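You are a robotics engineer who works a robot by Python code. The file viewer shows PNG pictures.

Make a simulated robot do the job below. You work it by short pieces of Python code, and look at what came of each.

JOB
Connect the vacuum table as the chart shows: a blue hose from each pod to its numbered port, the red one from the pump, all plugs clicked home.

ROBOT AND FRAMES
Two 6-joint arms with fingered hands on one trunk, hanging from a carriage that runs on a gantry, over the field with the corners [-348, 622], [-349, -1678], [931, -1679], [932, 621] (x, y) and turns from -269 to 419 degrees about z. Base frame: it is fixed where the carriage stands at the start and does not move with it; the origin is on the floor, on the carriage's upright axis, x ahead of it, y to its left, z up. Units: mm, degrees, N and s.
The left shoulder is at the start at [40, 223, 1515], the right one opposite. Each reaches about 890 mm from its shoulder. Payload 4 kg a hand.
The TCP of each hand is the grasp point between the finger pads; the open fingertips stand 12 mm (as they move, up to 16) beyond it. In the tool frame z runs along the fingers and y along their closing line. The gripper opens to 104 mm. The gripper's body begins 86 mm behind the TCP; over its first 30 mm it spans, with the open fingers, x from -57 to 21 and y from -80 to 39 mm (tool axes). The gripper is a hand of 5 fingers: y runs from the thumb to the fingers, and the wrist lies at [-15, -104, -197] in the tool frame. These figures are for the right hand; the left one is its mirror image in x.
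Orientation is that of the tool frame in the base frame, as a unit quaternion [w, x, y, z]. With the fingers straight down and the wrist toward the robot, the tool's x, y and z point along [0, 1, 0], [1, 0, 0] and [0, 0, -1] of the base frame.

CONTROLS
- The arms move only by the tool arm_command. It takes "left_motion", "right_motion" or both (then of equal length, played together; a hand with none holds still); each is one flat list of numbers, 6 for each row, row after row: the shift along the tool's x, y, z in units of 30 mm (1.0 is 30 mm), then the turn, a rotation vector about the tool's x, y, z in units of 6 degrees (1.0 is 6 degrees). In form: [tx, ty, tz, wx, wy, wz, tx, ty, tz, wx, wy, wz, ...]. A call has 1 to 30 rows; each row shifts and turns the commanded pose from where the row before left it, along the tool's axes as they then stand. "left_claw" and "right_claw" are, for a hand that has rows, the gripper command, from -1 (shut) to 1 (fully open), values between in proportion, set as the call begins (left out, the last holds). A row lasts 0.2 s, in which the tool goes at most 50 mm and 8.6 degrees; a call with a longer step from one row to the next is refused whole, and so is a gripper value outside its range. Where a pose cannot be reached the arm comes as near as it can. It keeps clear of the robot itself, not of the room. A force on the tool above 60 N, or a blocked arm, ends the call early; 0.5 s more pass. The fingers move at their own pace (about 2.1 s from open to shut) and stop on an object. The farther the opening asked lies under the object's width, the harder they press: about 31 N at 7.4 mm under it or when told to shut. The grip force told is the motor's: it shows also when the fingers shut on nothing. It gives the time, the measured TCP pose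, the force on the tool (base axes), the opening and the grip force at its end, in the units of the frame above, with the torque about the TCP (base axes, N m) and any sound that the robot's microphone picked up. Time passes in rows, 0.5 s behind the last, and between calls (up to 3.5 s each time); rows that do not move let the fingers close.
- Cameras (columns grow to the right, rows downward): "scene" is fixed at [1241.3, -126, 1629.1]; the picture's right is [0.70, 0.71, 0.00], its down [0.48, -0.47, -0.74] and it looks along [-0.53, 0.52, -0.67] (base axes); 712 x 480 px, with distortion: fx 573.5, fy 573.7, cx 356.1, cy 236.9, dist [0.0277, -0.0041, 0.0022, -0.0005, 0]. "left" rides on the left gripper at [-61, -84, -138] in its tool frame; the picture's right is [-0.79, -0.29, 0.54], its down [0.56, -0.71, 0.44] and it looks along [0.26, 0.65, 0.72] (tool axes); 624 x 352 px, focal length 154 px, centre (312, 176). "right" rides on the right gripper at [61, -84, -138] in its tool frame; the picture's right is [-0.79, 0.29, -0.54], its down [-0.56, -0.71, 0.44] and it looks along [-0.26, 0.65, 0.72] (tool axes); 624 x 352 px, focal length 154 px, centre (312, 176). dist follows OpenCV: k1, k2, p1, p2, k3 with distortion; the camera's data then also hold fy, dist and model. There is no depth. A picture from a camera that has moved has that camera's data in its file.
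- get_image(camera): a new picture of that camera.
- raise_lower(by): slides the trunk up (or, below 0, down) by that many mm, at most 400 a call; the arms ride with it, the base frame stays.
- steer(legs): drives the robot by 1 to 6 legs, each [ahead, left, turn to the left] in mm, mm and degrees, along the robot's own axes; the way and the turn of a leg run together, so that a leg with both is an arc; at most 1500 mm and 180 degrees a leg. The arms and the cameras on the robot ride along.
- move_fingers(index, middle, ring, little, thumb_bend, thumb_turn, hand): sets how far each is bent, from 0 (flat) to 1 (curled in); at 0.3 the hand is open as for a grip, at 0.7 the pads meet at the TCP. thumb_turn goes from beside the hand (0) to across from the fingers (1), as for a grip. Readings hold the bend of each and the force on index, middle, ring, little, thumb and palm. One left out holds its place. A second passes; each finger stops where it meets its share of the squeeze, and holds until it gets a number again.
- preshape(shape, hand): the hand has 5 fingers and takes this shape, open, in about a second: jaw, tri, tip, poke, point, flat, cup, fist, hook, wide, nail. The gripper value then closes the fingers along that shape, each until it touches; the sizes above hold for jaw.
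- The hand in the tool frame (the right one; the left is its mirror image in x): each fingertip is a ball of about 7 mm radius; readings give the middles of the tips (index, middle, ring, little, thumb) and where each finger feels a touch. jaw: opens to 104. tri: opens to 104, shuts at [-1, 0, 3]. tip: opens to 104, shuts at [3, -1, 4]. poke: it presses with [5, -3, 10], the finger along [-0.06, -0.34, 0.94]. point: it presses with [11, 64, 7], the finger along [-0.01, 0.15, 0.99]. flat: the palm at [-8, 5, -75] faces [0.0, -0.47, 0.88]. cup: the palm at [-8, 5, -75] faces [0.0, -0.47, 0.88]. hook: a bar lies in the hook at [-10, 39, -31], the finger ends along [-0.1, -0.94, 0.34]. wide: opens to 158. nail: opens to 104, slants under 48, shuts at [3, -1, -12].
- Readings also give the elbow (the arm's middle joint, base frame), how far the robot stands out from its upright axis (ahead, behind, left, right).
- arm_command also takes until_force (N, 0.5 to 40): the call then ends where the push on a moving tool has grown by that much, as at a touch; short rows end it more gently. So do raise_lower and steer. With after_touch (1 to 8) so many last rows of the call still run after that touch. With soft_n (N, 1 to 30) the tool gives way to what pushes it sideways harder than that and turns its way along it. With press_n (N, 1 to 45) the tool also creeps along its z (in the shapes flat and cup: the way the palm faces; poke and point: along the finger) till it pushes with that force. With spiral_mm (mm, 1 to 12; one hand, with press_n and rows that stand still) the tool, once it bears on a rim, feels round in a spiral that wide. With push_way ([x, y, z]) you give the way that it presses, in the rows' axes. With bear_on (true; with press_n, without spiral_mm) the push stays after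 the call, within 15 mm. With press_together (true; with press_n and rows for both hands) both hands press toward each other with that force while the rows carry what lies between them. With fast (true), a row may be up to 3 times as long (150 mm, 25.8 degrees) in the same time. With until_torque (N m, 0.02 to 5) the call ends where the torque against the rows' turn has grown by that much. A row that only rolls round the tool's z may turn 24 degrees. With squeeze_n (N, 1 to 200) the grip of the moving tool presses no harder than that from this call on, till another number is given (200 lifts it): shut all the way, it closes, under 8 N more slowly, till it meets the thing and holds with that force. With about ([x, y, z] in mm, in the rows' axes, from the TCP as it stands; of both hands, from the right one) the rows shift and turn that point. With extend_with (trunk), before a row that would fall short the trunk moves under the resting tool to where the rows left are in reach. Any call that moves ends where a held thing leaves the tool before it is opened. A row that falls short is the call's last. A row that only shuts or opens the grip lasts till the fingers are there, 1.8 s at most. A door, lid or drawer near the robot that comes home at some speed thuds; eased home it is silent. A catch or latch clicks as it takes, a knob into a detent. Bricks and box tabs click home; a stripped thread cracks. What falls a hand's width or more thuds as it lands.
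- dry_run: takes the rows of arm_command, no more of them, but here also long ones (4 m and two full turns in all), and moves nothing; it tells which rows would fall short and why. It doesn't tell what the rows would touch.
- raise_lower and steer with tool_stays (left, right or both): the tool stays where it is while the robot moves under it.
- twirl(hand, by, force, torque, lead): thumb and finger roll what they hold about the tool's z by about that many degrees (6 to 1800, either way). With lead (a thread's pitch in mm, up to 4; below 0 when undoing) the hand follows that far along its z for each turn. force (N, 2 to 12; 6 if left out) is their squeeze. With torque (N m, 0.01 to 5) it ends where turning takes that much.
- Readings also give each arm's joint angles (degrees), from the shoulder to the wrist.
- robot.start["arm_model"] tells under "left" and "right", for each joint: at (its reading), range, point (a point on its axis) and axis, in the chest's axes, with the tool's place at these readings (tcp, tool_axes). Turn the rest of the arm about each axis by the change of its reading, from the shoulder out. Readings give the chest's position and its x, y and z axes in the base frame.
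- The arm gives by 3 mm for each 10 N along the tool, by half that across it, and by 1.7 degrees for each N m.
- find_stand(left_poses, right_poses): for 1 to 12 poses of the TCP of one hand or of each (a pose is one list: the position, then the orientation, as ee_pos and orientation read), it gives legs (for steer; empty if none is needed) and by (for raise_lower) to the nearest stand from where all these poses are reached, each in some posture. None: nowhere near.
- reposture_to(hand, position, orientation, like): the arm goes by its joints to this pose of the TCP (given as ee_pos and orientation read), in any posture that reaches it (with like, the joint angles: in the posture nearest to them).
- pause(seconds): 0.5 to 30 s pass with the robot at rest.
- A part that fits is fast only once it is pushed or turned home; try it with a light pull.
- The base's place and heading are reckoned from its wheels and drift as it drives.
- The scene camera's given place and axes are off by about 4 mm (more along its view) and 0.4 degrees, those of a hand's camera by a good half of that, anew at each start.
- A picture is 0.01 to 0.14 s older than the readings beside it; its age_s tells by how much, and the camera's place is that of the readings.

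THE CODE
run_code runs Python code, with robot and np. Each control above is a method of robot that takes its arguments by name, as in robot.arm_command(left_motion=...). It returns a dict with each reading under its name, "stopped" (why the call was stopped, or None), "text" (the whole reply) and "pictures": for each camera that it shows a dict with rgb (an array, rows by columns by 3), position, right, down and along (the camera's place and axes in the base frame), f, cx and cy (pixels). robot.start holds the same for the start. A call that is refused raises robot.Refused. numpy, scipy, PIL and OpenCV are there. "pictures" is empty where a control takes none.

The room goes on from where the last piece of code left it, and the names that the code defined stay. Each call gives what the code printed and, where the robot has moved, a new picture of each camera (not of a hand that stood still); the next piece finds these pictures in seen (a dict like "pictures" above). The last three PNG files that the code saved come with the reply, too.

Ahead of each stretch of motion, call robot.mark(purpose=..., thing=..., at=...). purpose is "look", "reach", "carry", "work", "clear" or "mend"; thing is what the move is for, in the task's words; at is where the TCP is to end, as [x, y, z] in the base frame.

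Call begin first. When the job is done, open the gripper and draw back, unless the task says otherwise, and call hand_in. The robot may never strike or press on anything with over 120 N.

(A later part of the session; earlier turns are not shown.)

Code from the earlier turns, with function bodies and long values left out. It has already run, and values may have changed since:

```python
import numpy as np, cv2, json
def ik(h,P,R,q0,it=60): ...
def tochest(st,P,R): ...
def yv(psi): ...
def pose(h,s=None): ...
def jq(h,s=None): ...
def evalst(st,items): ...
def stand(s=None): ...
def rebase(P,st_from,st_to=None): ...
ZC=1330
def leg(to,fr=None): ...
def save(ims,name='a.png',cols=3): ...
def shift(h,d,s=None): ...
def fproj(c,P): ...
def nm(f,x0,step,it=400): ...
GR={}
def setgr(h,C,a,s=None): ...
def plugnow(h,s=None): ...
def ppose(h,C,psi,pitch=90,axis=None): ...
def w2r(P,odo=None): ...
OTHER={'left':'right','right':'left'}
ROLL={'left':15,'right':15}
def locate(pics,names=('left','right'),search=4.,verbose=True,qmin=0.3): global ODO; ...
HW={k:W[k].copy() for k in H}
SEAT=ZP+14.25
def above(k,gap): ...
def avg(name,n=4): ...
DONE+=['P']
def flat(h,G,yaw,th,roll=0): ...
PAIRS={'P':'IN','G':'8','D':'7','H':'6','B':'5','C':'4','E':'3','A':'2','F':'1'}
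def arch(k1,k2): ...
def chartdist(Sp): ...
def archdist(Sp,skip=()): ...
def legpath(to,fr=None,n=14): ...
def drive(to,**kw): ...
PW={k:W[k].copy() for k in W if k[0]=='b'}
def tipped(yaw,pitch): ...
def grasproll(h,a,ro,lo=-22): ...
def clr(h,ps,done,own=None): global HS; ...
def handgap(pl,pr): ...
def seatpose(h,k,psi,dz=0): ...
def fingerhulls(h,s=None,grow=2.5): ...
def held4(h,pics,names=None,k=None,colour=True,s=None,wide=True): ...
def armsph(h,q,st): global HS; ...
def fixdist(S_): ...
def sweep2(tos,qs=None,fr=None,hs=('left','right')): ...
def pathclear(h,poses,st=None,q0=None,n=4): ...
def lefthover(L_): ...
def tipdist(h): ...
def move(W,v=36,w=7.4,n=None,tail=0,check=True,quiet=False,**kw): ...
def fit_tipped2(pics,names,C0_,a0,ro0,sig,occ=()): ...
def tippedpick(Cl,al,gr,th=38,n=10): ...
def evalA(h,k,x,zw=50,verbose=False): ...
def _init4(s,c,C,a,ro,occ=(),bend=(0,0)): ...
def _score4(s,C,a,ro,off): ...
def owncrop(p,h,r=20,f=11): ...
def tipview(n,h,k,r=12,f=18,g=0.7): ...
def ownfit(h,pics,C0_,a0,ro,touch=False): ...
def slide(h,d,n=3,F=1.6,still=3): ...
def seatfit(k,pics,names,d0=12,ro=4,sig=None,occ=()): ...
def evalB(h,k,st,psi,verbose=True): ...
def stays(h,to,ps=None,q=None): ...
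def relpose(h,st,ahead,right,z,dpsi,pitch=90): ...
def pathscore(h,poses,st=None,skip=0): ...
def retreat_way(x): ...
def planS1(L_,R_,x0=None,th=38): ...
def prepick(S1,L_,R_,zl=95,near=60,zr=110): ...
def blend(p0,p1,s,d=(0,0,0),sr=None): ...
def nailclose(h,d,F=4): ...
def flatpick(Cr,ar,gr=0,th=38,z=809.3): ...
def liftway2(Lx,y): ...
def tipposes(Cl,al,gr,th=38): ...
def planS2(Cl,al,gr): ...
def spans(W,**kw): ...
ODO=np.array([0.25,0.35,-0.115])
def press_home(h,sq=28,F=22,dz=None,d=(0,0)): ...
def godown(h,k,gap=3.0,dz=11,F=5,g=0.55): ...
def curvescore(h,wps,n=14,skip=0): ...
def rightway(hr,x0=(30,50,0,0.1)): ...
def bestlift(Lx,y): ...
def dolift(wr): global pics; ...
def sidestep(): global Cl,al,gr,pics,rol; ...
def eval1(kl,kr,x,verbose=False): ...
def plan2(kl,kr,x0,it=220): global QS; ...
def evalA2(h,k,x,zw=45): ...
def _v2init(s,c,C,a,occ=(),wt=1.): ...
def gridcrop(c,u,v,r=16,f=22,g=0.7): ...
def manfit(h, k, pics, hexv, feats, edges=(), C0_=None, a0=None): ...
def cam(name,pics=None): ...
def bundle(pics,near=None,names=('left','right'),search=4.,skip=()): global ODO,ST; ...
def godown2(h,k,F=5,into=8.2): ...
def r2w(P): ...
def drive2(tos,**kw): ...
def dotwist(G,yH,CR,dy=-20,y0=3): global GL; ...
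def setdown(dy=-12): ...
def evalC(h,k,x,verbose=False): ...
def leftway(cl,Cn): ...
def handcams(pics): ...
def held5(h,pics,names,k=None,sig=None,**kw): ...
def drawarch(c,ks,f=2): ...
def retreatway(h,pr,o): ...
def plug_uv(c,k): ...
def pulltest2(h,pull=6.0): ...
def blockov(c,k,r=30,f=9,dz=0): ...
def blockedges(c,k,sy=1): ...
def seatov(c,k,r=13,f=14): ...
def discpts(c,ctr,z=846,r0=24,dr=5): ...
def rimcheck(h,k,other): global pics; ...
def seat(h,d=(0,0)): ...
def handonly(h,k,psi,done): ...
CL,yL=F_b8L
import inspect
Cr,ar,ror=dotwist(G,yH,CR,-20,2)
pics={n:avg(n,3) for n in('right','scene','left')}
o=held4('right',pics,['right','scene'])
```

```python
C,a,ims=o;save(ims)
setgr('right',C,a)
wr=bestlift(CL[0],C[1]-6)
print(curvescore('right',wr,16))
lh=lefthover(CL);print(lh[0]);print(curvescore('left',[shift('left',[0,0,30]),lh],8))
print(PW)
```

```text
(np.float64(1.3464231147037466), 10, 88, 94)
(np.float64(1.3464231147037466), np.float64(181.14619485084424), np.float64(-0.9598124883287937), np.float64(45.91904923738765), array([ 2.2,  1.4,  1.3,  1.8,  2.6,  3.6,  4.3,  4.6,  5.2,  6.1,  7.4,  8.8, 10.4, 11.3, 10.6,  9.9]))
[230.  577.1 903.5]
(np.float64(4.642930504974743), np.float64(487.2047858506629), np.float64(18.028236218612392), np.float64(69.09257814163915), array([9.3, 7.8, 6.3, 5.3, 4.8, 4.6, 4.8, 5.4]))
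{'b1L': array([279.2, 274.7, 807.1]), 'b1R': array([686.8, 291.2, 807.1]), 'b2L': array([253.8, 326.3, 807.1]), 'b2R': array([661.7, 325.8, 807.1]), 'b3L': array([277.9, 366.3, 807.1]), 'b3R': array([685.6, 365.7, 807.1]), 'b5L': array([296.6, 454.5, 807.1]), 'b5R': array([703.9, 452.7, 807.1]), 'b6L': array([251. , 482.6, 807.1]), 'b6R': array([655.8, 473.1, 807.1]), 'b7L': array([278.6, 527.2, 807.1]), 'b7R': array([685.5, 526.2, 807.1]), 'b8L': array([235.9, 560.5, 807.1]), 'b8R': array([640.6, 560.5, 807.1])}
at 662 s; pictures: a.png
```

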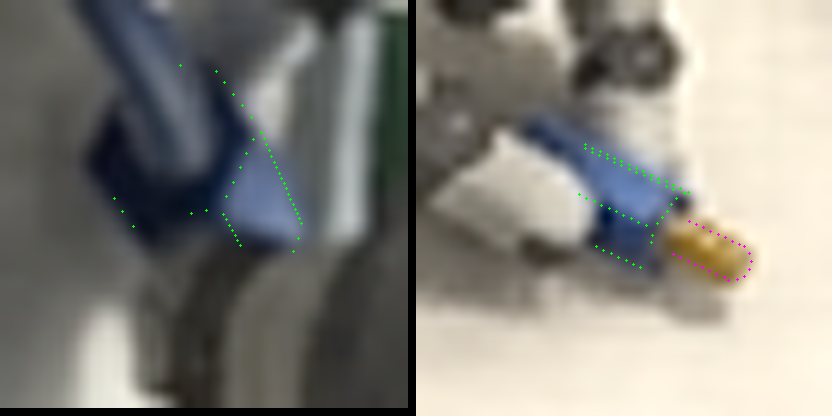

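```python
setdown(-12)
wr=bestlift(CL[0],C[1]-8)
dolift(wr)
Cl,al,rol,ims=fit_tipped2(pics,['left','right'],CL+[10,-13,7],tipped(182,24),16,[0.3,0.6],fingerhulls('left'));save(ims)
gr=grasproll('left',al,rol);print(Cl,al,rol,gr)
```

```text
t 663.9 stopped: None | base [449.7, -71.5, 93.2] chest [448.7, -69.8, 1330.6]
  left pos [228.5, 542.3, 798.1] F [-0.5, -0.7, -0.1] M [-0.03, -0.01, 0.01] w 12.7 grip 4.7 ff [3.6, 0.0, 0.0, 0.0, 3.8, 0.0] q [ 25.2 -11.9  58.7 -26.6 -51.   25.1]
   > left_touch: [[-6.2, 6.9, -11.0], -, -, -, [-2.5, -9.4, -11.8]]
   > right_touch: [[5.2, 7.0, 3.7], -, -, -, [1.3, -7.1, 2.6]]
   > left joints allow a turn about the tool's z of: [80.0, -60.0]
open 21.5 665.4
(np.float64(1.1689589348752705), 10, 88, 98)
 path left margin 1.7 arches [489, 490, 490, 491, 491, 500, 509, 518, 524] fixed [-13, -5, 1, 9, 16, 35, 54, 73, 92] chart 58
t 668.9 stopped: None | base [449.7, -71.5, 93.2] chest [448.7, -69.8, 1330.6]
  right pos [591.2, 558.9, 929.1] F [0.2, 0.6, 0.5] M [0.0, 0.01, 0.01] w 10.1 grip 18.0 ff [17.6, 0.1, 0.0, 0.0, 17.5, 0.0] q [ 32.9  -3.6  78.5  11.4 -85.6  12. ]
  left pos [229.5, 578.4, 902.8] F [-0.4, 0.9, -0.8] M [0.01, -0.04, -0.01] w 21.5 grip 0.0 ff [0.0, 0.1, 0.1, 0.1, 0.0, 0.0] q [ 31.7 -11.2  69.9 -15.3 -65.9  15.3]
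   > right_touch: [[4.8, 6.9, 4.0], -, -, -, [0.6, -7.0, 2.9]]
   > left joints allow a turn about the tool's z of: [90.0, -80.0]
   > right joints allow a turn about the tool's z of: [90.0, -70.0]
dist 25.0
C [254.8 548.9 815. ] axis [-87.  -5. -48.] roll -48 bend [2.7 0.9] offs [ 0.  -0.1  0.   0.1] score 413
fit C [254.8 549.  815.7] axis [-88.  -6. -47.] roll -55 offs [-0.  -0.  -0.2  0.4] score 408 | alts [(432, [0.0, 0.2, -0.1]), (417, [-0.0, -0.1, -0.2]), (412, [0.0, 0.1, 0.2]), (424, [-0.5, -0.0, -0.5])]
pitch 28 yaw -176 grasp roll 25
[254.8 549.  815.7] [-0.9 -0.1 -0.5] -54.52837180416532 24.528371804165317
at 670 s; pictures: scene, right, left, a.png
```

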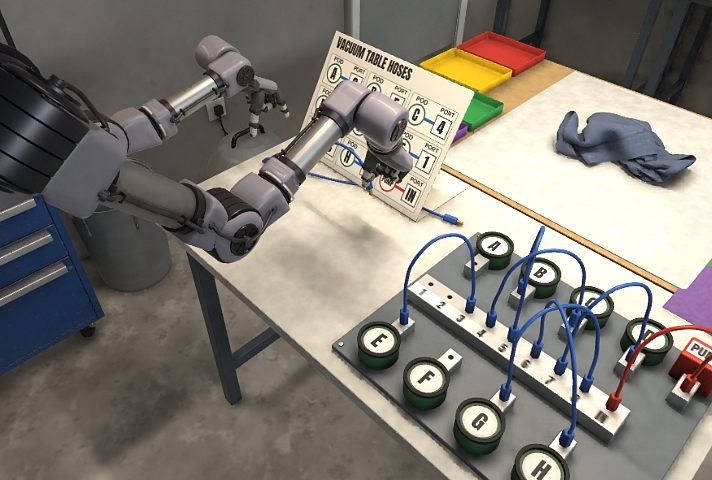

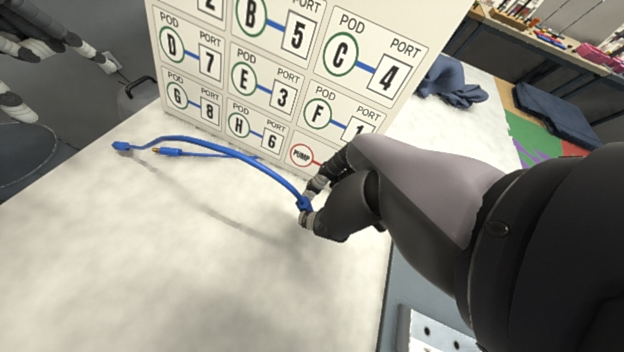

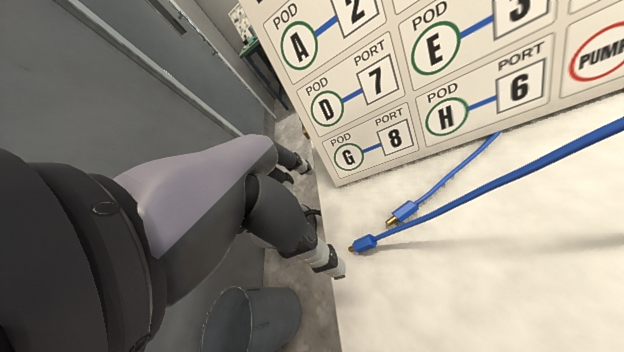

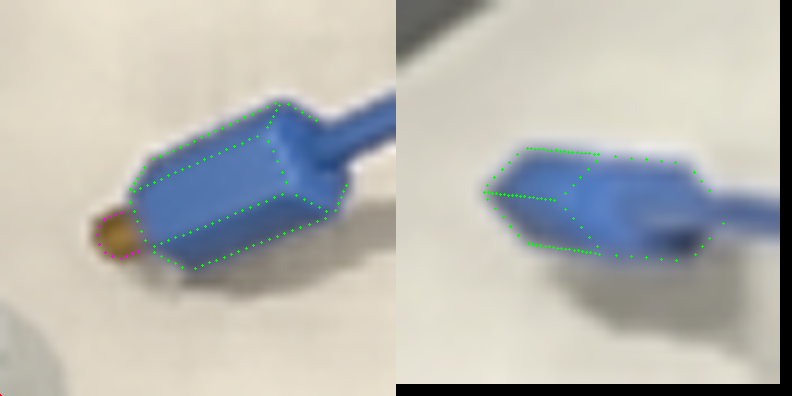

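```python
b9=np.array([[286,570,807],[300,575,807],[313,580,807],[328,586,807],[360,600,804],[400,618,804]])
for g in(15,19.5,22,25,-35):
    w=tipposes(Cl,al,g);cs=curvescore('left',w)
    q,e=ik('left',*tochest(stand(),*w[-1]),jq('left'));S=armsph('left',q,stand())
    print(g,np.round(cs[:4],1),cs[4],'b9',np.round([(np.linalg.norm(S[:,:3]-p,axis=1)-S[:,3]).min()-8 for p in b9]))
```

```text
15 [ -1.  415.8  -9.9  52. ] [ 4.   2.9  1.9  1.   0.3 -0.3 -0.7 -0.9 -1.  -0.9 -0.7 -0.8 -0.6 -0.1] b9 [ 12.  25.  36.  48.  77. 114.]
19.5 [  0.5 419.8 -11.3  49.3] [4.2 3.3 2.5 1.8 1.3 0.9 0.6 0.5 0.6 0.8 1.3 1.1 1.2 1.7] b9 [ 11.  22.  33.  46.  74. 110.]
22 [  1.4 422.1 -12.1  47.9] [4.3 3.5 2.8 2.3 1.8 1.5 1.4 1.4 1.5 1.8 2.4 2.3 2.4 2.8] b9 [ 11.  21.  32.  44.  72. 109.]
25 [  2.3 425.  -13.   46.4] [4.5 3.8 3.2 2.8 2.5 2.3 2.3 2.4 2.6 3.1 3.6 3.7 3.7 4.1] b9 [ 10.  20.  30.  42.  70. 107.]
-35 [ -8.5 395.  -15.2  78.6] [ 2.6  0.1 -2.2 -4.2 -5.9 -7.2 -8.1 -8.5 -8.5 -8.1 -7.6 -7.1 -5.8 -3.8] b9 [ 26.  38.  50.  63.  95. 128.]
at 670 s; pictures: none, as the robot has not moved
```

```python
robot.mark(purpose='reach',thing='blue hose for pod A, left plug',at=[float(x) for x in tipposes(Cl,al,22.5)[1][0]])
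tippedpick(Cl,al,22.5);ROLL['left']=rol
```

```text
err [-0.9  0.8 -2.7] [[261.3, 567.4, 814.2], [259.3, 530.0, 827.8]] 24.9 [0.4, 0.7, 0.1]
t 674.2 stopped: None | base [449.7, -71.5, 93.2] chest [448.7, -69.9, 1330.6]
  left pos [256.5, 550.9, 822.5] F [-0.4, -0.6, 0.6] M [-0.03, 0.0, 0.05] w 11.6 grip 14.5 ff [11.9, 0.1, 0.0, 0.0, 11.9, 0.0] q [ 40.1 -17.8  34.4 -43.9 -61.1  16.4]
   > left_touch: [[-4.5, 5.4, 3.3], -, -, -, [-0.3, -8.2, 2.9]]
   > right_touch: [[5.1, 6.5, 4.1], -, -, -, [2.5, -7.8, 3.3]]
   > left joints allow a turn about the tool's z of: [40.0, -30.0]
left tips [-5.8  9.   4.9] [  1.7 -13.1   1.7] bend [0.69, 0.97, 0.98, 0.99, 0.65, 1.0] ff [11.9, 0.1, 0.0, 0.0, 11.9, 0.0] w 11.6 grip 14.5 ['left_touch: [[-4.5, 5.4, 3.3], -, -, -, [-0.3, -8.2, 2.9]]']
span 14.2 idx n [-0.3 -3.   2.8] thumb n [ 1.   4.4 -3.1] pts [258.9 555.1 816.4] [256.3 542.2 821.9]
[-0.7 -0.1  0.2] dist 23.6
at 674 s; pictures: scene, left, a.png
```

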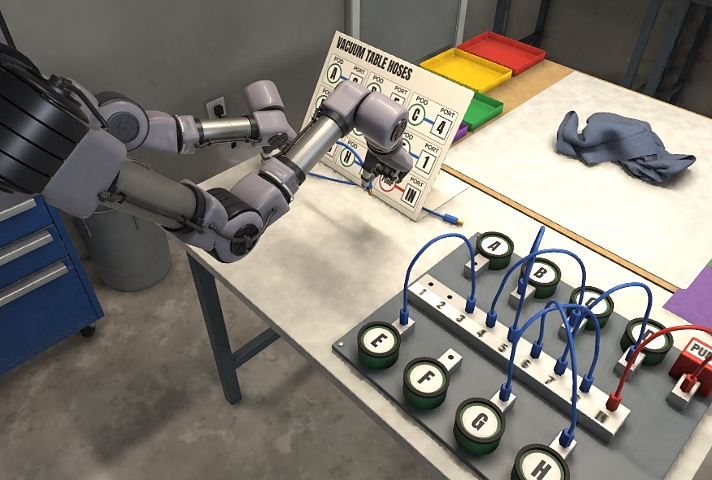

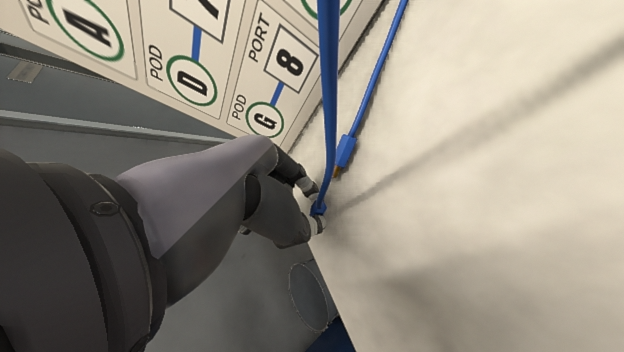

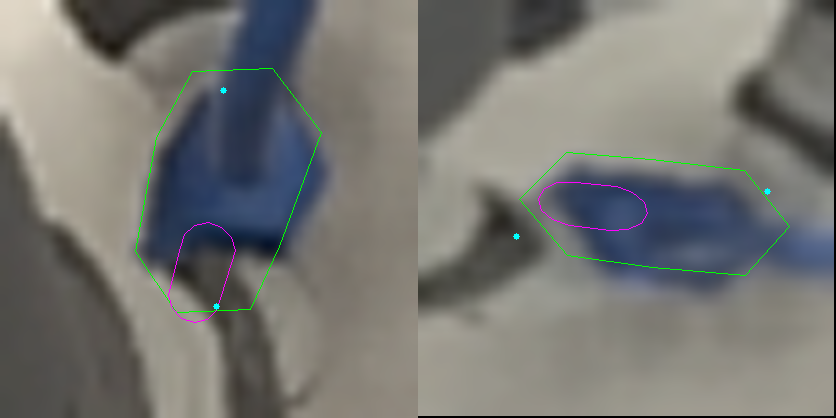

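```python
pics={n:avg(n,2) for n in('left','right','scene')}
handcams(pics)
for h in('left','right'):
    C,a,ims_=held4(h,pics,[h,OTHER[h]] if h=='left' else ['right','scene','left'])
    if h=='left': CLn,aLn,imL=C,a,ims_
    else: CRn,aRn,imR=C,a,ims_
save(imL+imR)
print(GR)
QS={'right':[31,-10,54,-50,-63,135],'left':[45,-14,45,19,-55,15]}
for x in([280,19,58,-48,689,586,50],[223,74,49,-41,719,588,47]): evalA('right','2',x,50,True)
```

```text
C [254.6 547.9 816.7] axis [-82.  -4. -57.] roll -46 bend [ 0.6 -3. ] offs [-0.1 -0.1  0.1  0.7] score 282
fit C [254.  548.5 816.6] axis [-85.   1. -52.] roll -58 offs [-0.1 -0.1 -0.3  0.7] score 239 | alts [(249, [0.1, -0.1, -0.3]), (244, [-0.6, -1.0, 0.3]), (229, [0.0, 0.0, -0.7]), (230, [-1.4, -0.6, -0.3])]
  tool C [-0.2 -0.6  6.8] axis [57. 20. 80.] back 4.1 off [-0.3 -0.5  0.5] tilt 58.6 
Traceback (most recent call last):
  File "code144", line 47, in held4
    if colour: C,a,ROLL[h],_=fit2(cams,sig,C,a,oc,prior,ROLL[h],((0,0),(8,0),(-8,0)))
                             ~~~~^^^^^^^^^^^^^^^^^^^^^^^^^^^^^^^^^^^^^^^^^^^^^^^^^^^^
  File "code133", line 37, in fit2
    C0_=np.array(C0_,float);n=len(cams);vs=[View2(dict(c),C0_,a0,oc,wt=(wts or [1]*n)[i]) for i,c in enumerate(cams)]
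                                            ~~~~~^^^^^^^^^^^^^^^^^^^^^^^^^^^^^^^^^^^^^^^^
  File "code265", line 2, in _v2init
    View2._i0(s,c,C,a,occ,wt);im=s.im.astype('f');red=((im[...,0]-im[...,1]>22)&(im[...,1]-im[...,2]<14)).astype('uint8')
    ~~~~~~~~~^^^^^^^^^^^^^^^^
  File "code133", line 24, in __init__
    s.b=(np.where(b<0,b*(1-0.9*near),b)*win).astype('f');s.g=(np.where(g<0,g*(1-0.9*near),g*(1-0.6*near))*win).astype('f');s.im=im
                      ~^^~~~~~~~~~~~
ValueError: operands could not be broadcast together with shapes (894,1248) (1248,1248)
at 674 s; pictures: none, as the robot has not moved
```

```python
CRn,aRn,imR=held4('right',pics,['right','scene'])
save(imL+imR)
print(GR)
QS={'right':[31,-10,54,-50,-63,135],'left':[45,-14,45,19,-55,15]}
for x in([280,19,58,-48,689,586,50],[223,74,49,-41,719,588,47]): evalA('right','2',x,50,True)
```

```text
C [586.3 559.3 923.6] axis [ 25.  10. -96.] roll 15 bend [-2.9  1. ] offs [-0.   0.1 -0.3  0.4] score 207
fit C [586.1 558.5 923.1] axis [ 32.   1. -95.] roll 24 offs [-0.   0.1  0.3  0.1] score 264 | alts [(227, [-0.5, 3.0, -0.2]), (236, [-0.9, 3.5, -0.4]), (244, [-0.9, 0.7, -0.3]), (230, [0.2, -0.4, -0.4])]
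  tool C [3.1 1.2 7.4] axis [-61.  20.  77.] back 3.4 off [ 1.9 -0.8  0.6] tilt 18.6 
{'left': (array([-0.6, -0.1,  7.2]), array([0.6, 0.1, 0.8])), 'right': (array([-0.1,  1. ,  7.3]), array([-0.6,  0.2,  0.7]))}
[280  19  58 -48 689 586  50] marg 6.0 6.8 clear 8 arches 14 217 chart 51 fixedw 84 gap 51 view cam 11 scene -3 span 194 twist -122 camdist 333 [ 43.1 -11.7  27.8 -54.3 -61.5 153.9] [ 57.4 -15.7  23.5  26.1 -48.9   6.4]
[223  74  49 -41 719 588  47] marg 7.1 6.4 clear 8 arches 13 190 chart 48 fixedw 84 gap 57 view cam 9 scene -7 span 170 twist -107 camdist 314 [ 43.2 -11.7  28.  -51.9 -51.  140.6] [ 58.3 -15.6  21.1  23.1 -44.3  12.4]
at 674 s; pictures: a.png
```

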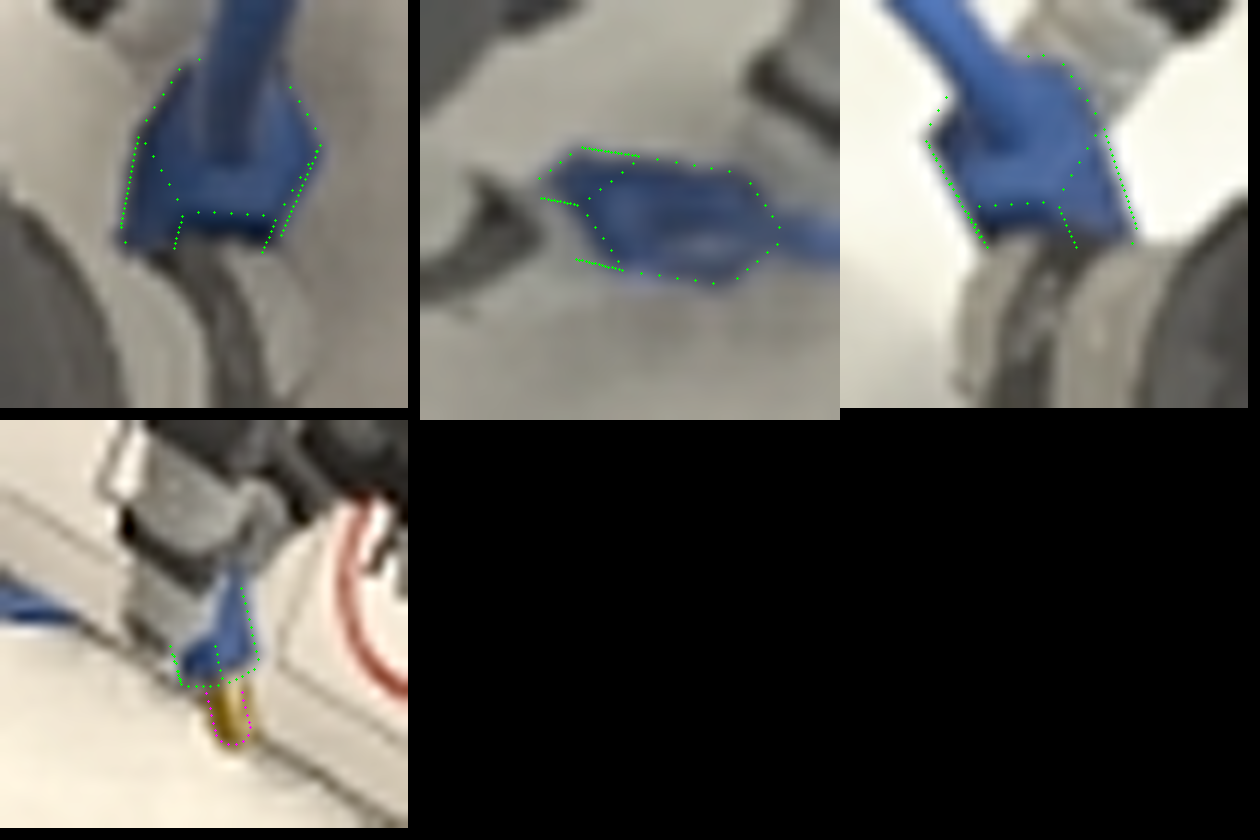

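```python
setgr('left',CLn,aLn);setgr('right',CRn,aRn)
GR['right']=((GR['right'][0]+np.array([-0.1,1.0,7.3]))/2,GR['right'][1]);print(GR)
import cv2
c=cam('scene',pics);im=cv2.resize(c['rgb'].astype('uint8'),None,fx=3,fy=3,interpolation=cv2.INTER_CUBIC)
for k in PAIRS:
    if k in DONE and PAIRS[k] in DONE:
        for p in arch(k,PAIRS[k]):
            u=fproj(c,w2r(p)[None])[0];cv2.circle(im,(int(u[0]*3+1),int(u[1]*3+1)),2,(255,255,0),-1)
save([im[600:1440,1000:2136]])
r=nm(lambda x:evalA2('right','2',x,45),[280,19,58,-48,689,586,50],[30,30,6,10,30,30,10],330);print(r.fun);evalA('right','2',r.x,45,True);xA=r.x
```

```text
{'left': (array([-0.2, -0.6,  6.8]), array([0.6, 0.2, 0.8])), 'right': (array([1.5, 1.1, 7.4]), array([-0.6,  0.2,  0.8]))}
-3.5553015953971707
[295.  12.  59. -49. 682. 588.  54.] marg 6.0 6.1 clear 8 arches 14 224 chart 50 fixedw 77 gap 45 view cam 9 scene -1 span 201 twist -120 camdist 329 [ 43.7 -12.3  26.7 -54.8 -64.5 154. ] [ 59.1 -16.2  20.2  21.4 -49.6  11.9]
at 674 s; pictures: a.png
```

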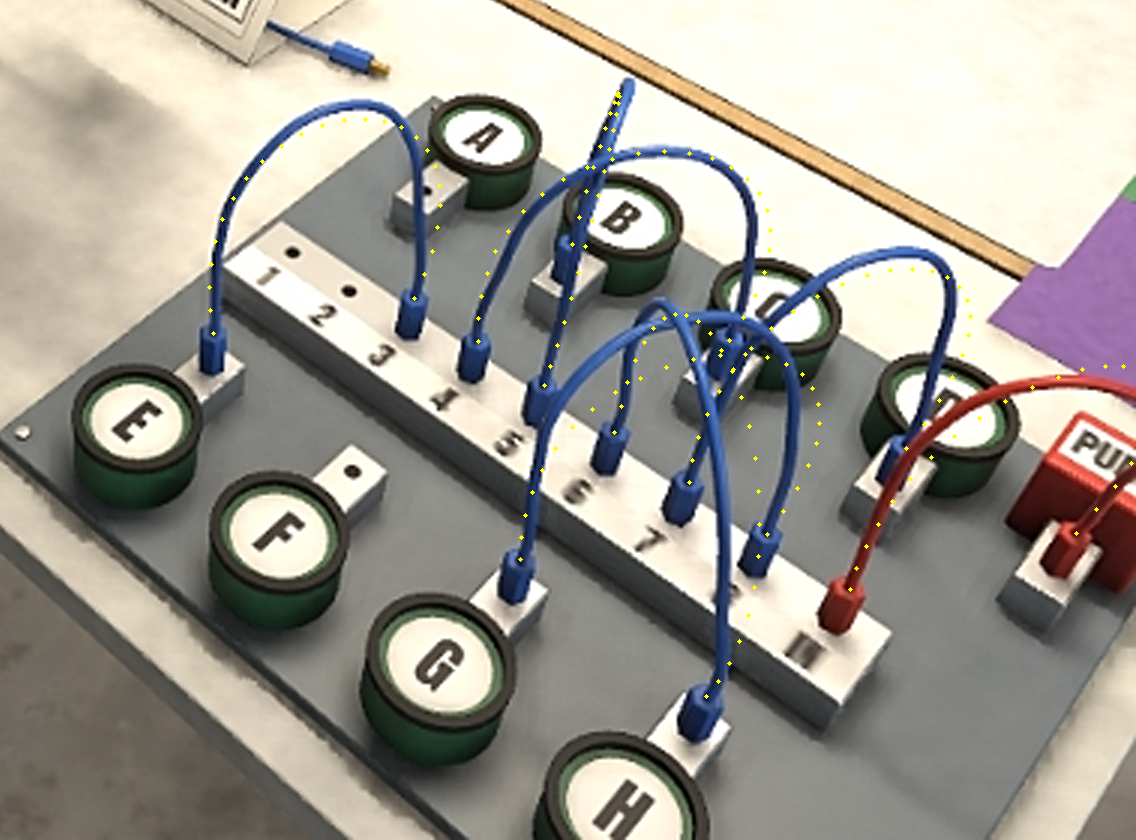

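```python
_arch0=arch
def arch(k1,k2):
    A,B=HW[k1]+[0,0,29],HW[k2]+[0,0,29];d=np.linalg.norm(B-A);e=(B-A)/d;t=np.linspace(0,np.pi,25)
    hgt=165-(d-106)*0.2
    return np.array([(A+B)/2-e*(d/2*np.cos(x)+12*np.sin(2*x))+[0,0,hgt*np.sin(x)] for x in t])
for x in([295,12,59,-49,682,588,54],[280,19,58,-48,689,586,50],[260,40,55,-50,690,586,50],[240,60,52,-52,690,586,50],[223,74,49,-55,700,588,47]): evalA('right','2',x,45,True)
```

```text
[295  12  59 -49 682 588  54] marg 5.6 6.5 clear 8 arches 18 224 chart 50 fixedw 77 gap 44 view cam 9 scene -1 span 202 twist -120 camdist 329 [ 44.5 -12.6  25.1 -55.2 -64.5 155.1] [ 57.2 -16.   23.8  20.4 -51.2  13. ]
[280  19  58 -48 689 586  50] marg 6.2 -1.3 clear 8 arches 18 236 chart 58 fixedw 83 gap 47 view cam 8 scene -2 span 194 twist -122 camdist 325 [ 44.9 -11.8  24.6 -54.7 -62.5 153.3] [ 49.8 -16.7  39.   15.9 -59.1  15.4]
[260  40  55 -50 690 586  50] marg 5.6 6.0 clear 8 arches 19 215 chart 49 fixedw 77 gap 39 view cam 8 scene -1 span 194 twist -124 camdist 325 [ 47.1 -12.2  20.1 -55.6 -61.  155.1] [ 59.1 -16.2  20.1  21.1 -49.3  12.6]
[240  60  52 -52 690 586  50] marg 3.1 6.0 clear 8 arches 19 215 chart 49 fixedw 77 gap 34 view cam 9 scene 0 span 194 twist -126 camdist 325 [ 51.4 -12.5  11.4 -57.2 -58.2 159. ] [ 52.  -16.5  33.4  16.2 -54.2  17.8]
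[223  74  49 -55 700 588  47] marg -1.3 7.2 clear 8 arches 14 206 chart 45 fixedw 77 gap 30 view cam 8 scene 1 span 186 twist -128 camdist 319 [ 66.  -12.8   2.  -62.1 -50.2 172. ] [ 56.6 -15.3  25.1  19.2 -50.6  15.7]
at 674 s; pictures: none, as the robot has not moved
```

```python
xA=[292,14,58.6,-48.5,684,587,53];evalA('right','2',xA,45,True)
SA=(*w2r(np.array([xA[0],xA[1],0]))[:2],xA[2],ZC);print(SA)
st0=stand()
def carry_eval(x,verbose=False):
    pr=relpose('right',SA,x[0],x[1],x[2],x[3]);pl=relpose('left',SA,x[4],x[5],x[6],x[7])
    mr,qr=evalst(SA,[('right',[pr],[40,-10,50,-40,-70,120])]);ml,ql=evalst(SA,[('left',[pl],[45,-14,45,19,-55,15])])
    Ss=[armsph(h,q[0],s) for h,q in(('right',qr),('left',ql)) for s in legpath(SA,st0,6)]
    ch=min(map(chartdist,Ss));ar=min(map(archdist,Ss));fx=min(map(fixdist,Ss));gap=handgap(pl,pr)
    CR_=pr[0]+pr[1]@GR['right'][0];CL_=pl[0]+pl[1]@GR['left'][0];span=np.linalg.norm(CR_-CL_)
    dR=np.linalg.norm(CR_-above('2',20));dL=np.linalg.norm(CL_-[xA[4],xA[5],SEAT+45]);dps=abs(SA[2]+x[3]-xA[3])
    if verbose: print(np.round(x),'marg %.1f %.1f chart %.0f arch %.0f fix %.0f gap %.0f span %.0f dR %.0f dL %.0f dpsi %.0f'%(mr,ml,ch,ar,fx,gap,span,dR,dL,dps),np.round(qr[0]),np.round(ql[0]),CR_,CL_)
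    return -min(mr,ml,5)+0.2*max(0,55-ch)+0.2*max(0,35-ar)+0.2*max(0,30-fx)+0.2*max(0,45-gap)+0.05*max(0,span-250)+0.02*(dR+dL)+0.03*dps
r=nm(carry_eval,[650,170,910,-90,630,-30,905,-5],[20,20,10,10,20,20,10,8],300);carry_eval(r.x,True);xc=r.x
```

```text
[292.  14.  59. -48. 684. 587.  53.] marg 5.9 6.1 clear 8 arches 18 222 chart 50 fixedw 77 gap 45 view cam 9 scene -1 span 199 twist -120 camdist 328 [ 44.4 -12.5  25.4 -55.2 -63.9 154.3] [ 59.2 -15.9  20.2  21.7 -49.8  11.6]
(np.float64(292.3926755425797), np.float64(15.78268839399675), 58.6, 1330)
[ 699.  216.  912. -111.  631.    5.  896.  -32.] marg 5.3 9.1 chart 55 arch 35 fix 55 gap 86 span 222 dR 31 dL 69 dpsi 4 [ 43. -16.  39. -55. -76. 149.] [ 56. -12.  29.  32. -72. -14.] [840.9 499.7 911.7] [625.5 551.3 896.3]
at 674 s; pictures: none, as the robot has not moved
```

```python
r=nm(lambda x:carry_eval(x)+0.05*max(0,-8-x[7]),[690,210,912,-108,625,0,896,-8],[15,15,8,6,15,15,8,5],250);carry_eval(r.x,True);xc=r.x
cr=rebase(relpose('right',SA,*xc[:4]),SA);cl=rebase(relpose('left',SA,*xc[4:]),SA);print(cr[0],cl[0])
Cn=plugnow('left')[0]
wl=leftway(cl,Cn)
print(curvescore('right',[cr]))
```

```text
[ 695.  215.  906. -112.  654.   33.  899.  -15.] marg 5.0 6.6 chart 55 arch 35 fix 54 gap 48 span 187 dR 29 dL 38 dpsi 5 [ 42. -16.  38. -55. -76. 150.] [ 49. -16.  41.  22. -65.   5.] [838.1 497.  905.5] [661.3 556.5 898.5]
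[622.1 630.8 911.1] [441.2 587.2 904.3]
[42.2 22.3 87.5 56.5 46.6 91.   0.8  0.9] (np.float64(2.0009701230420163), np.float64(427.50583013802986), np.float64(4.772437281463681), np.float64(54.921899192023616), array([2.1, 2. , 2.3, 2.7, 3. , 3.8, 4.8, 5.5, 6.1, 6.3, 6.6, 7.2, 7.1, 6.6]))
(np.float64(0.13594220385525269), np.float64(176.00921803866635), np.float64(84.61848491063347), np.float64(54.978840326092026), array([10.9, 10.3,  8.6,  6.8,  5.1,  3.5,  2.1,  1.1,  0.4,  0.1,  0.2,  1.1,  2.8,  5. ]))
at 674 s; pictures: none, as the robot has not moved
```

```python
p0=pose('right')
def mkr(x): return [blend(p0,cr,0.5,x[:3],np.clip(x[3],0,1)),cr]
def f(x):
    m,ar,fx,ch,ms=curvescore('right',mkr(x),12);return -min(m,2.0)+0.2*max(0,52-ch)+0.2*max(0,40-fx)+0.01*np.linalg.norm(x[:3])
o=nm(f,[0,10,0,0.45],[15,15,10,0.1],90);wr=mkr(o.x);print(np.round(o.x,2),curvescore('right',wr))
spans({'left':wl,'right':wr})
ql=pathclear('left',[pose('left')]+wl);qr=pathclear('right',[pose('right')]+wr)
sweep2(SA,{'left':ql,'right':qr})
print(leg(SA))
```

```text
[-0.1  0.  -0.   0.2] (np.float64(2.2971937674148357), np.float64(174.42628016256165), np.float64(84.63269750297911), np.float64(55.00684344434991), array([11.2, 12.1, 10.9,  9.3,  7.7,  6.2,  4.8,  3.7,  2.9,  2.3,  2.3,  2.8,  3.8,  5. ]))
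span,pitchL,pitchR,gap [(350, 31, 71, 196), (341, 37, 73, 202), (331, 45, 74, 198), (317, 53, 77, 190), (298, 62, 79, 181), (275, 70, 81, 167), (250, 79, 84, 133), (221, 84, 87, 93), (186, 90, 90, 47)]
 path left margin 2.3 arches [424, 424, 423, 423, 423, 431, 441, 451, 462, 470, 477, 481, 484, 475, 459, 443, 427] fixed [-11, -9, -6, -4, -1, 6, 15, 24, 33, 43, 54, 65, 75, 76, 76, 76, 77] chart 48
 path right margin 1.2 arches [177, 175, 174, 175, 178, 200, 221, 237, 251] fixed [99, 98, 96, 94, 92, 91, 89, 87, 84] chart 55
 sweep left chart 55 arches [427, 414, 400, 386, 372, 357, 342, 326, 311, 295] min 227 fixed 77
 sweep right chart 55 arches [251, 232, 213, 194, 175, 157, 139, 121, 105, 90] min 35 fixed 54
[45.7839487250332, 175.1095954938986, -34.64466517478915]
at 674 s; pictures: none, as the robot has not moved
```

```python
robot.mark(purpose='carry',thing='blue hose for pod A to port 2',at=[float(x) for x in ppose('right',above('2',8),-48.5)[0]])
r=move({'left':wl,'right':wr},v=26,w=6,left_claw=-1,right_claw=-1,squeeze_n=22)
print('dist %.1f %.1f'%(tipdist('left'),tipdist('right')))
sweep2(SA)
```

```text
t 679.1 stopped: None | base [449.7, -71.5, 93.2] chest [448.7, -69.8, 1330.6]
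  left pos [443.1, 588.1, 903.5] F [0.2, 0.8, -0.4] M [-0.01, -0.01, 0.06] w 8.6 grip 22.1 ff [20.7, 0.0, 0.0, 0.1, 20.8, 0.0] q [ 49.3 -15.9  39.7  22.2 -65.    4.7]
  right pos [623.6, 632.4, 910.2] F [-0.6, -0.1, 0.1] M [-0.03, -0.01, 0.03] w 8.4 grip 22.2 ff [21.8, 0.0, 0.0, 0.1, 21.6, 0.0] q [ 42.5 -16.3  37.7 -54.8 -76.  150.7]
   > left_touch: [[-4.6, 6.7, 4.1], -, -, -, [-1.5, -7.5, 3.1]]
   > right_touch: [[5.2, 7.4, 4.2], -, -, -, [0.3, -6.9, 3.1]]
   > left joints allow a turn about the tool's z of: [20.0, -40.0]
   > right joints allow a turn about the tool's z of: [30.0, -100.0]
dist 23.1 21.9
 sweep left chart 55 arches [426, 413, 400, 386, 372, 357, 341, 326, 310, 294] min 226 fixed 77
 sweep right chart 55 arches [251, 232, 213, 194, 175, 157, 139, 121, 105, 90] min 35 fixed 53
at 679 s; pictures: scene, right, left
```

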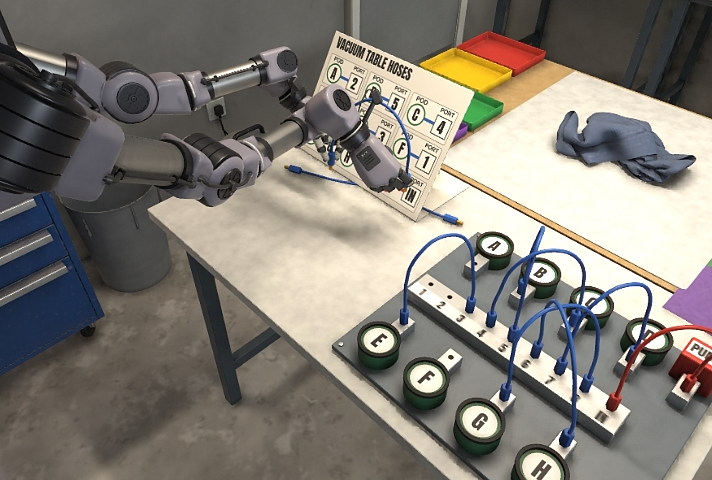

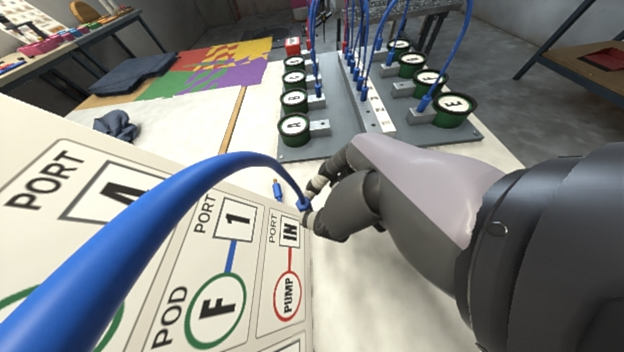

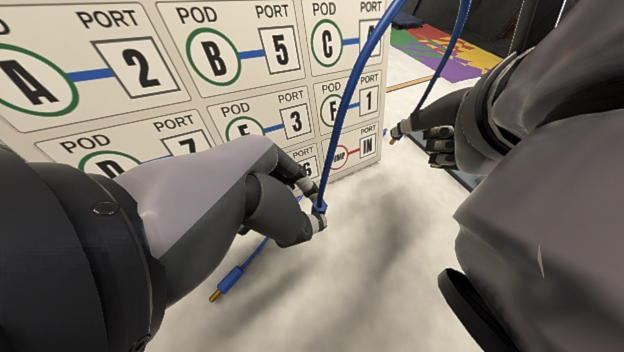

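```python
drive(SA)
pics={n:avg(n,3) for n in('left','right','scene')}
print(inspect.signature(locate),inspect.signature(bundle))
o=locate(pics,search=7)
o=bundle(pics,'2')
```

```text
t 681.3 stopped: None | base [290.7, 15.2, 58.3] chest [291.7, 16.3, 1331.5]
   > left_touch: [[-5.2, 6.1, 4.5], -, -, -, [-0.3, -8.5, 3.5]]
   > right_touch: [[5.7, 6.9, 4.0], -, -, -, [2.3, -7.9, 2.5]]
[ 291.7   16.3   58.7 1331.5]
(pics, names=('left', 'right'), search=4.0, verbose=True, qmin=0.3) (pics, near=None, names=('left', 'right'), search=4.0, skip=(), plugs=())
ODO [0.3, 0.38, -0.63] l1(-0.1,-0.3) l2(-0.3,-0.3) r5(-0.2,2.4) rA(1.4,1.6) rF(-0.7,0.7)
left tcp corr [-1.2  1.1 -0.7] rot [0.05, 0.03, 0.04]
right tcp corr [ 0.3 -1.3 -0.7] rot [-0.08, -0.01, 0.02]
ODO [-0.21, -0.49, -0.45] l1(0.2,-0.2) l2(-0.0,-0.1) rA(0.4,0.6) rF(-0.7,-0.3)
at 681 s; pictures: scene, right, left
```

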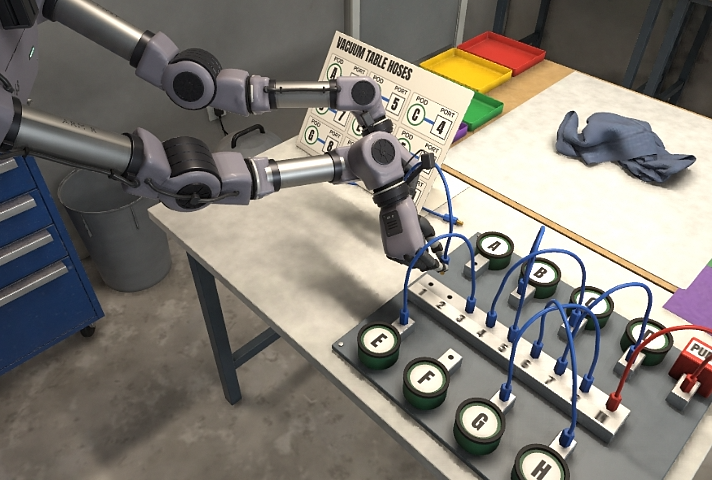

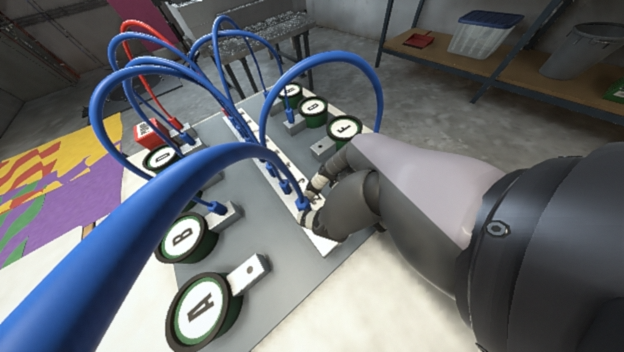

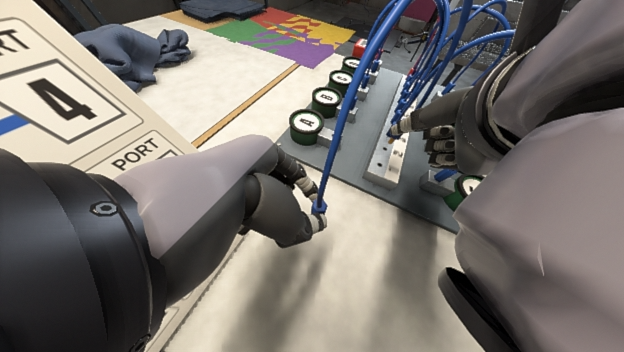

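```python
C,a,ims=held4('right',pics,['right','left','scene'],'2');save(ims);print(C,a,ODO,stand())
```

```text
local left [0.15, -0.03] 1
  local scene [-0.03, 0.05] 2
C [835.8 499.7 908.4] axis [  -5.    5. -100.] roll 45 bend [-0.2 -0.2] offs [-0.2 -0.1 -0.  -0.1 -0.  -0.2] score 206
fit C [836.3 499.6 907.6] axis [  -7.    3. -100.] roll 47 offs [ 0.1 -0.  -0.1  0.1  0.1 -0.1] score 288 | alts [(284, [0.2, 0.3, 0.0]), (293, [-0.1, 0.0, 0.0]), (278, [0.5, 0.5, 0.2]), (275, [0.0, 0.5, -0.6])]
  tool C [ 3.7 -1.4  6.3] axis [-64.  14.  76.] back 1.9 off [-1.4 -1.5  0.1] tilt 4.3 tip-hole [-26.2   3.8  39.1]
[836.3 499.6 907.6] [-0.1  0.  -1. ] [-0.2 -0.5 -0.5] (291.7, 16.3, 58.71492903121812, 1331.5)
at 681 s; pictures: a.png
```

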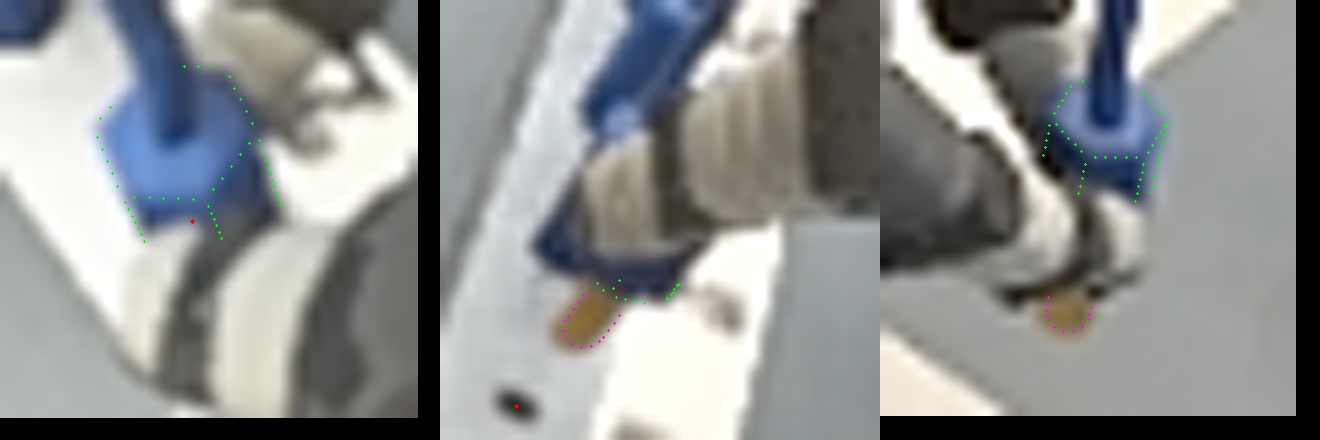

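```python
setgr('right',C,a)
psR=-49
hr=ppose('right',above('2',8),psR);hl=ppose('left',w2r(np.array([684,585,SEAT+45])),52)
print(curvescore('right',[hr],6),curvescore('left',[hl],6));spans({'left':[hl],'right':[hr]})
m,q=evalst(stand(),[('right',[hr,ppose('right',above('2',-14.5),psR)],jq('right'))]);print(m,[archdist(armsph('right',q_,stand())) for q_ in q],clr('right',seatpose('right','2',psR),DONE,'2'))
```

```text
(np.float64(5.630638796006195), np.float64(23.476060680380257), np.float64(18.76260072731964), np.float64(211.21692361890356), array([5.6, 6.1, 6.7, 6.5, 6.2, 5.9])) (np.float64(6.207139194708682), np.float64(221.3843076268375), np.float64(76.80365953551927), np.float64(50.78776633251166), array([6.6, 6.6, 6.5, 6.5, 6.5, 6.2]))
span,pitchL,pitchR,gap [(184, 89, 85, 47), (186, 89, 86, 48), (187, 89, 86, 50), (189, 89, 87, 52), (191, 89, 87, 54), (193, 89, 88, 57), (195, 89, 88, 60), (197, 89, 89, 63), (199, 90, 90, 67)]
3.7544865635669757 [np.float64(23.47601476816392), np.float64(25.50367670534356)] 6.551742395945439
at 681 s; pictures: none, as the robot has not moved
```

```python
psR=-48
hr=ppose('right',above('2',8),psR)
robot.mark(purpose='carry',thing='blue hose, plug to port 2',at=[float(x) for x in hr[0]])
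move({'right':[blend(pose('right'),hr,0.6,(0,0,5),0.6),hr],'left':[hl]},v=16,w=4,tail=1)
pics={n:avg(n,3) for n in('left','right','scene')}
bundle(pics,'2')
C,a,ims=held4('right',pics,['right','left','scene'],'2',colour=False,wide=False);save(ims)
```

```text
t 682.6 stopped: None | base [290.5, 15.4, 58.3] chest [291.2, 16.4, 1331.5]
  right pos [856.5, 492.1, 879.0] F [-0.7, 0.0, 0.1] M [0.01, 0.01, -0.01] w 7.9 grip 22.5 ff [21.0, 0.0, 0.0, 0.0, 20.9, 0.0] q [ 42.4 -13.4  30.4 -59.2 -66.7 152.9]
  left pos [677.4, 587.8, 904.7] F [0.3, 0.1, -0.3] M [0.0, -0.03, 0.05] w 8.6 grip 22.3 ff [20.2, 0.0, 0.0, 0.0, 20.1, 0.0] q [ 56.1 -16.2  26.   20.3 -52.8  11.4]
   > left_touch: [[-4.9, 6.1, 3.0], -, -, -, [-1.4, -7.8, 3.5]]
   > right_touch: [[5.0, 6.8, 3.8], -, -, -, [1.4, -6.8, 2.1]]
   > left joints allow a turn about the tool's z of: [10.0, -20.0]
   > right joints allow a turn about the tool's z of: [30.0, -100.0]
left tcp corr [ 0.7  1.5 -0.6] rot [0.05, -0.01, 0.05]
right tcp corr [-0.3 -1.5 -0.3] rot [-0.06, 0.03, 0.01]
ODO [-0.89, -0.32, -0.31] l1(-0.1,-0.3) r1(-0.1,0.0) rA(0.3,0.3) rF(0.0,-0.2)
  local left [0.14, 0.13] 1
  local scene [-0.03, -0.05] 1
fit C [860.3 496.2 876.8] axis [   1.   -1. -100.] roll 55 offs [ 0.1  0.  -0.   0.   0.  -0.1] score 272 | alts [(260, [-0.3, 0.5, 0.0]), (271, [0.0, 0.1, -0.1])]
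  tool C [ 3.8 -1.2  6. ] axis [-64.  16.  75.] back 1.3 off [-1.6 -1.7 -0. ] tilt 1.0 tip-hole [-0.7 -0.1  8.2]
at 683 s; pictures: scene, right, left, a.png
```

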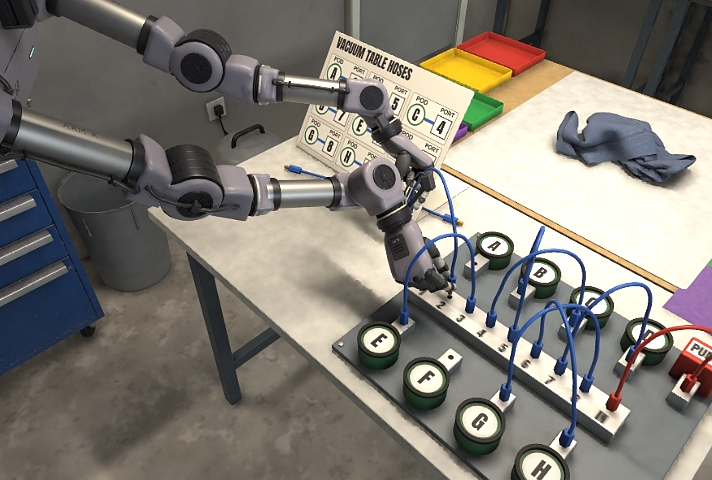

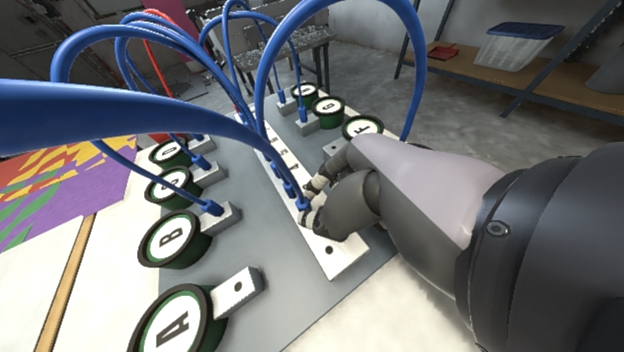

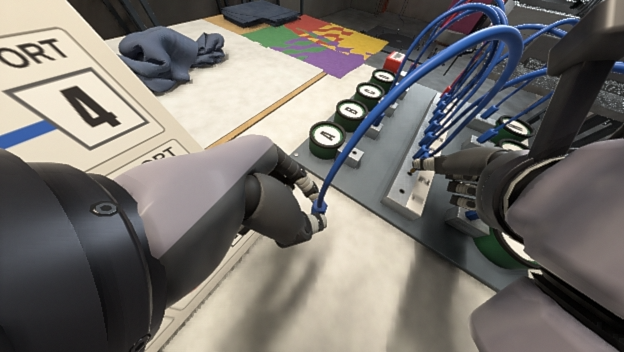

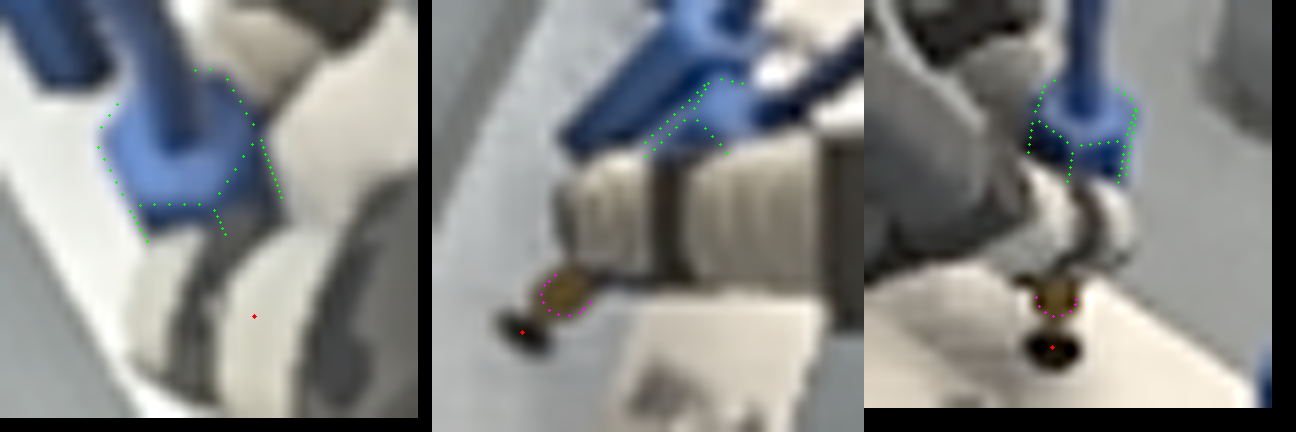

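```python
GR_old=GR['right'];setgr('right',C,a)
r=godown2('right','2')
```

```text
err [ 0.7  0.1 -8.2]
t 684.5 stopped: None | base [290.5, 15.4, 58.3] chest [291.4, 16.6, 1331.5]
  right pos [857.3, 492.1, 863.1] F [-0.9, -0.3, 2.0] M [0.0, 0.01, 0.04] w 8.0 grip 22.1 ff [21.4, 0.1, 0.0, 0.1, 21.8, 0.0] q [ 44.1 -12.7  24.  -60.3 -64.  157.3]
   > left_touch: [[-5.5, 5.5, 2.6], -, -, -, [-1.0, -7.4, 3.2]]
   > right_touch: [[5.3, 7.0, 3.4], -, -, -, [0.4, -7.0, 2.7]]
   > right joints allow a turn about the tool's z of: [20.0, -100.0]
depth 7.4 tiperr [-0.5 -1.4  7.4] dist 22.6
at 685 s; pictures: scene, right
```

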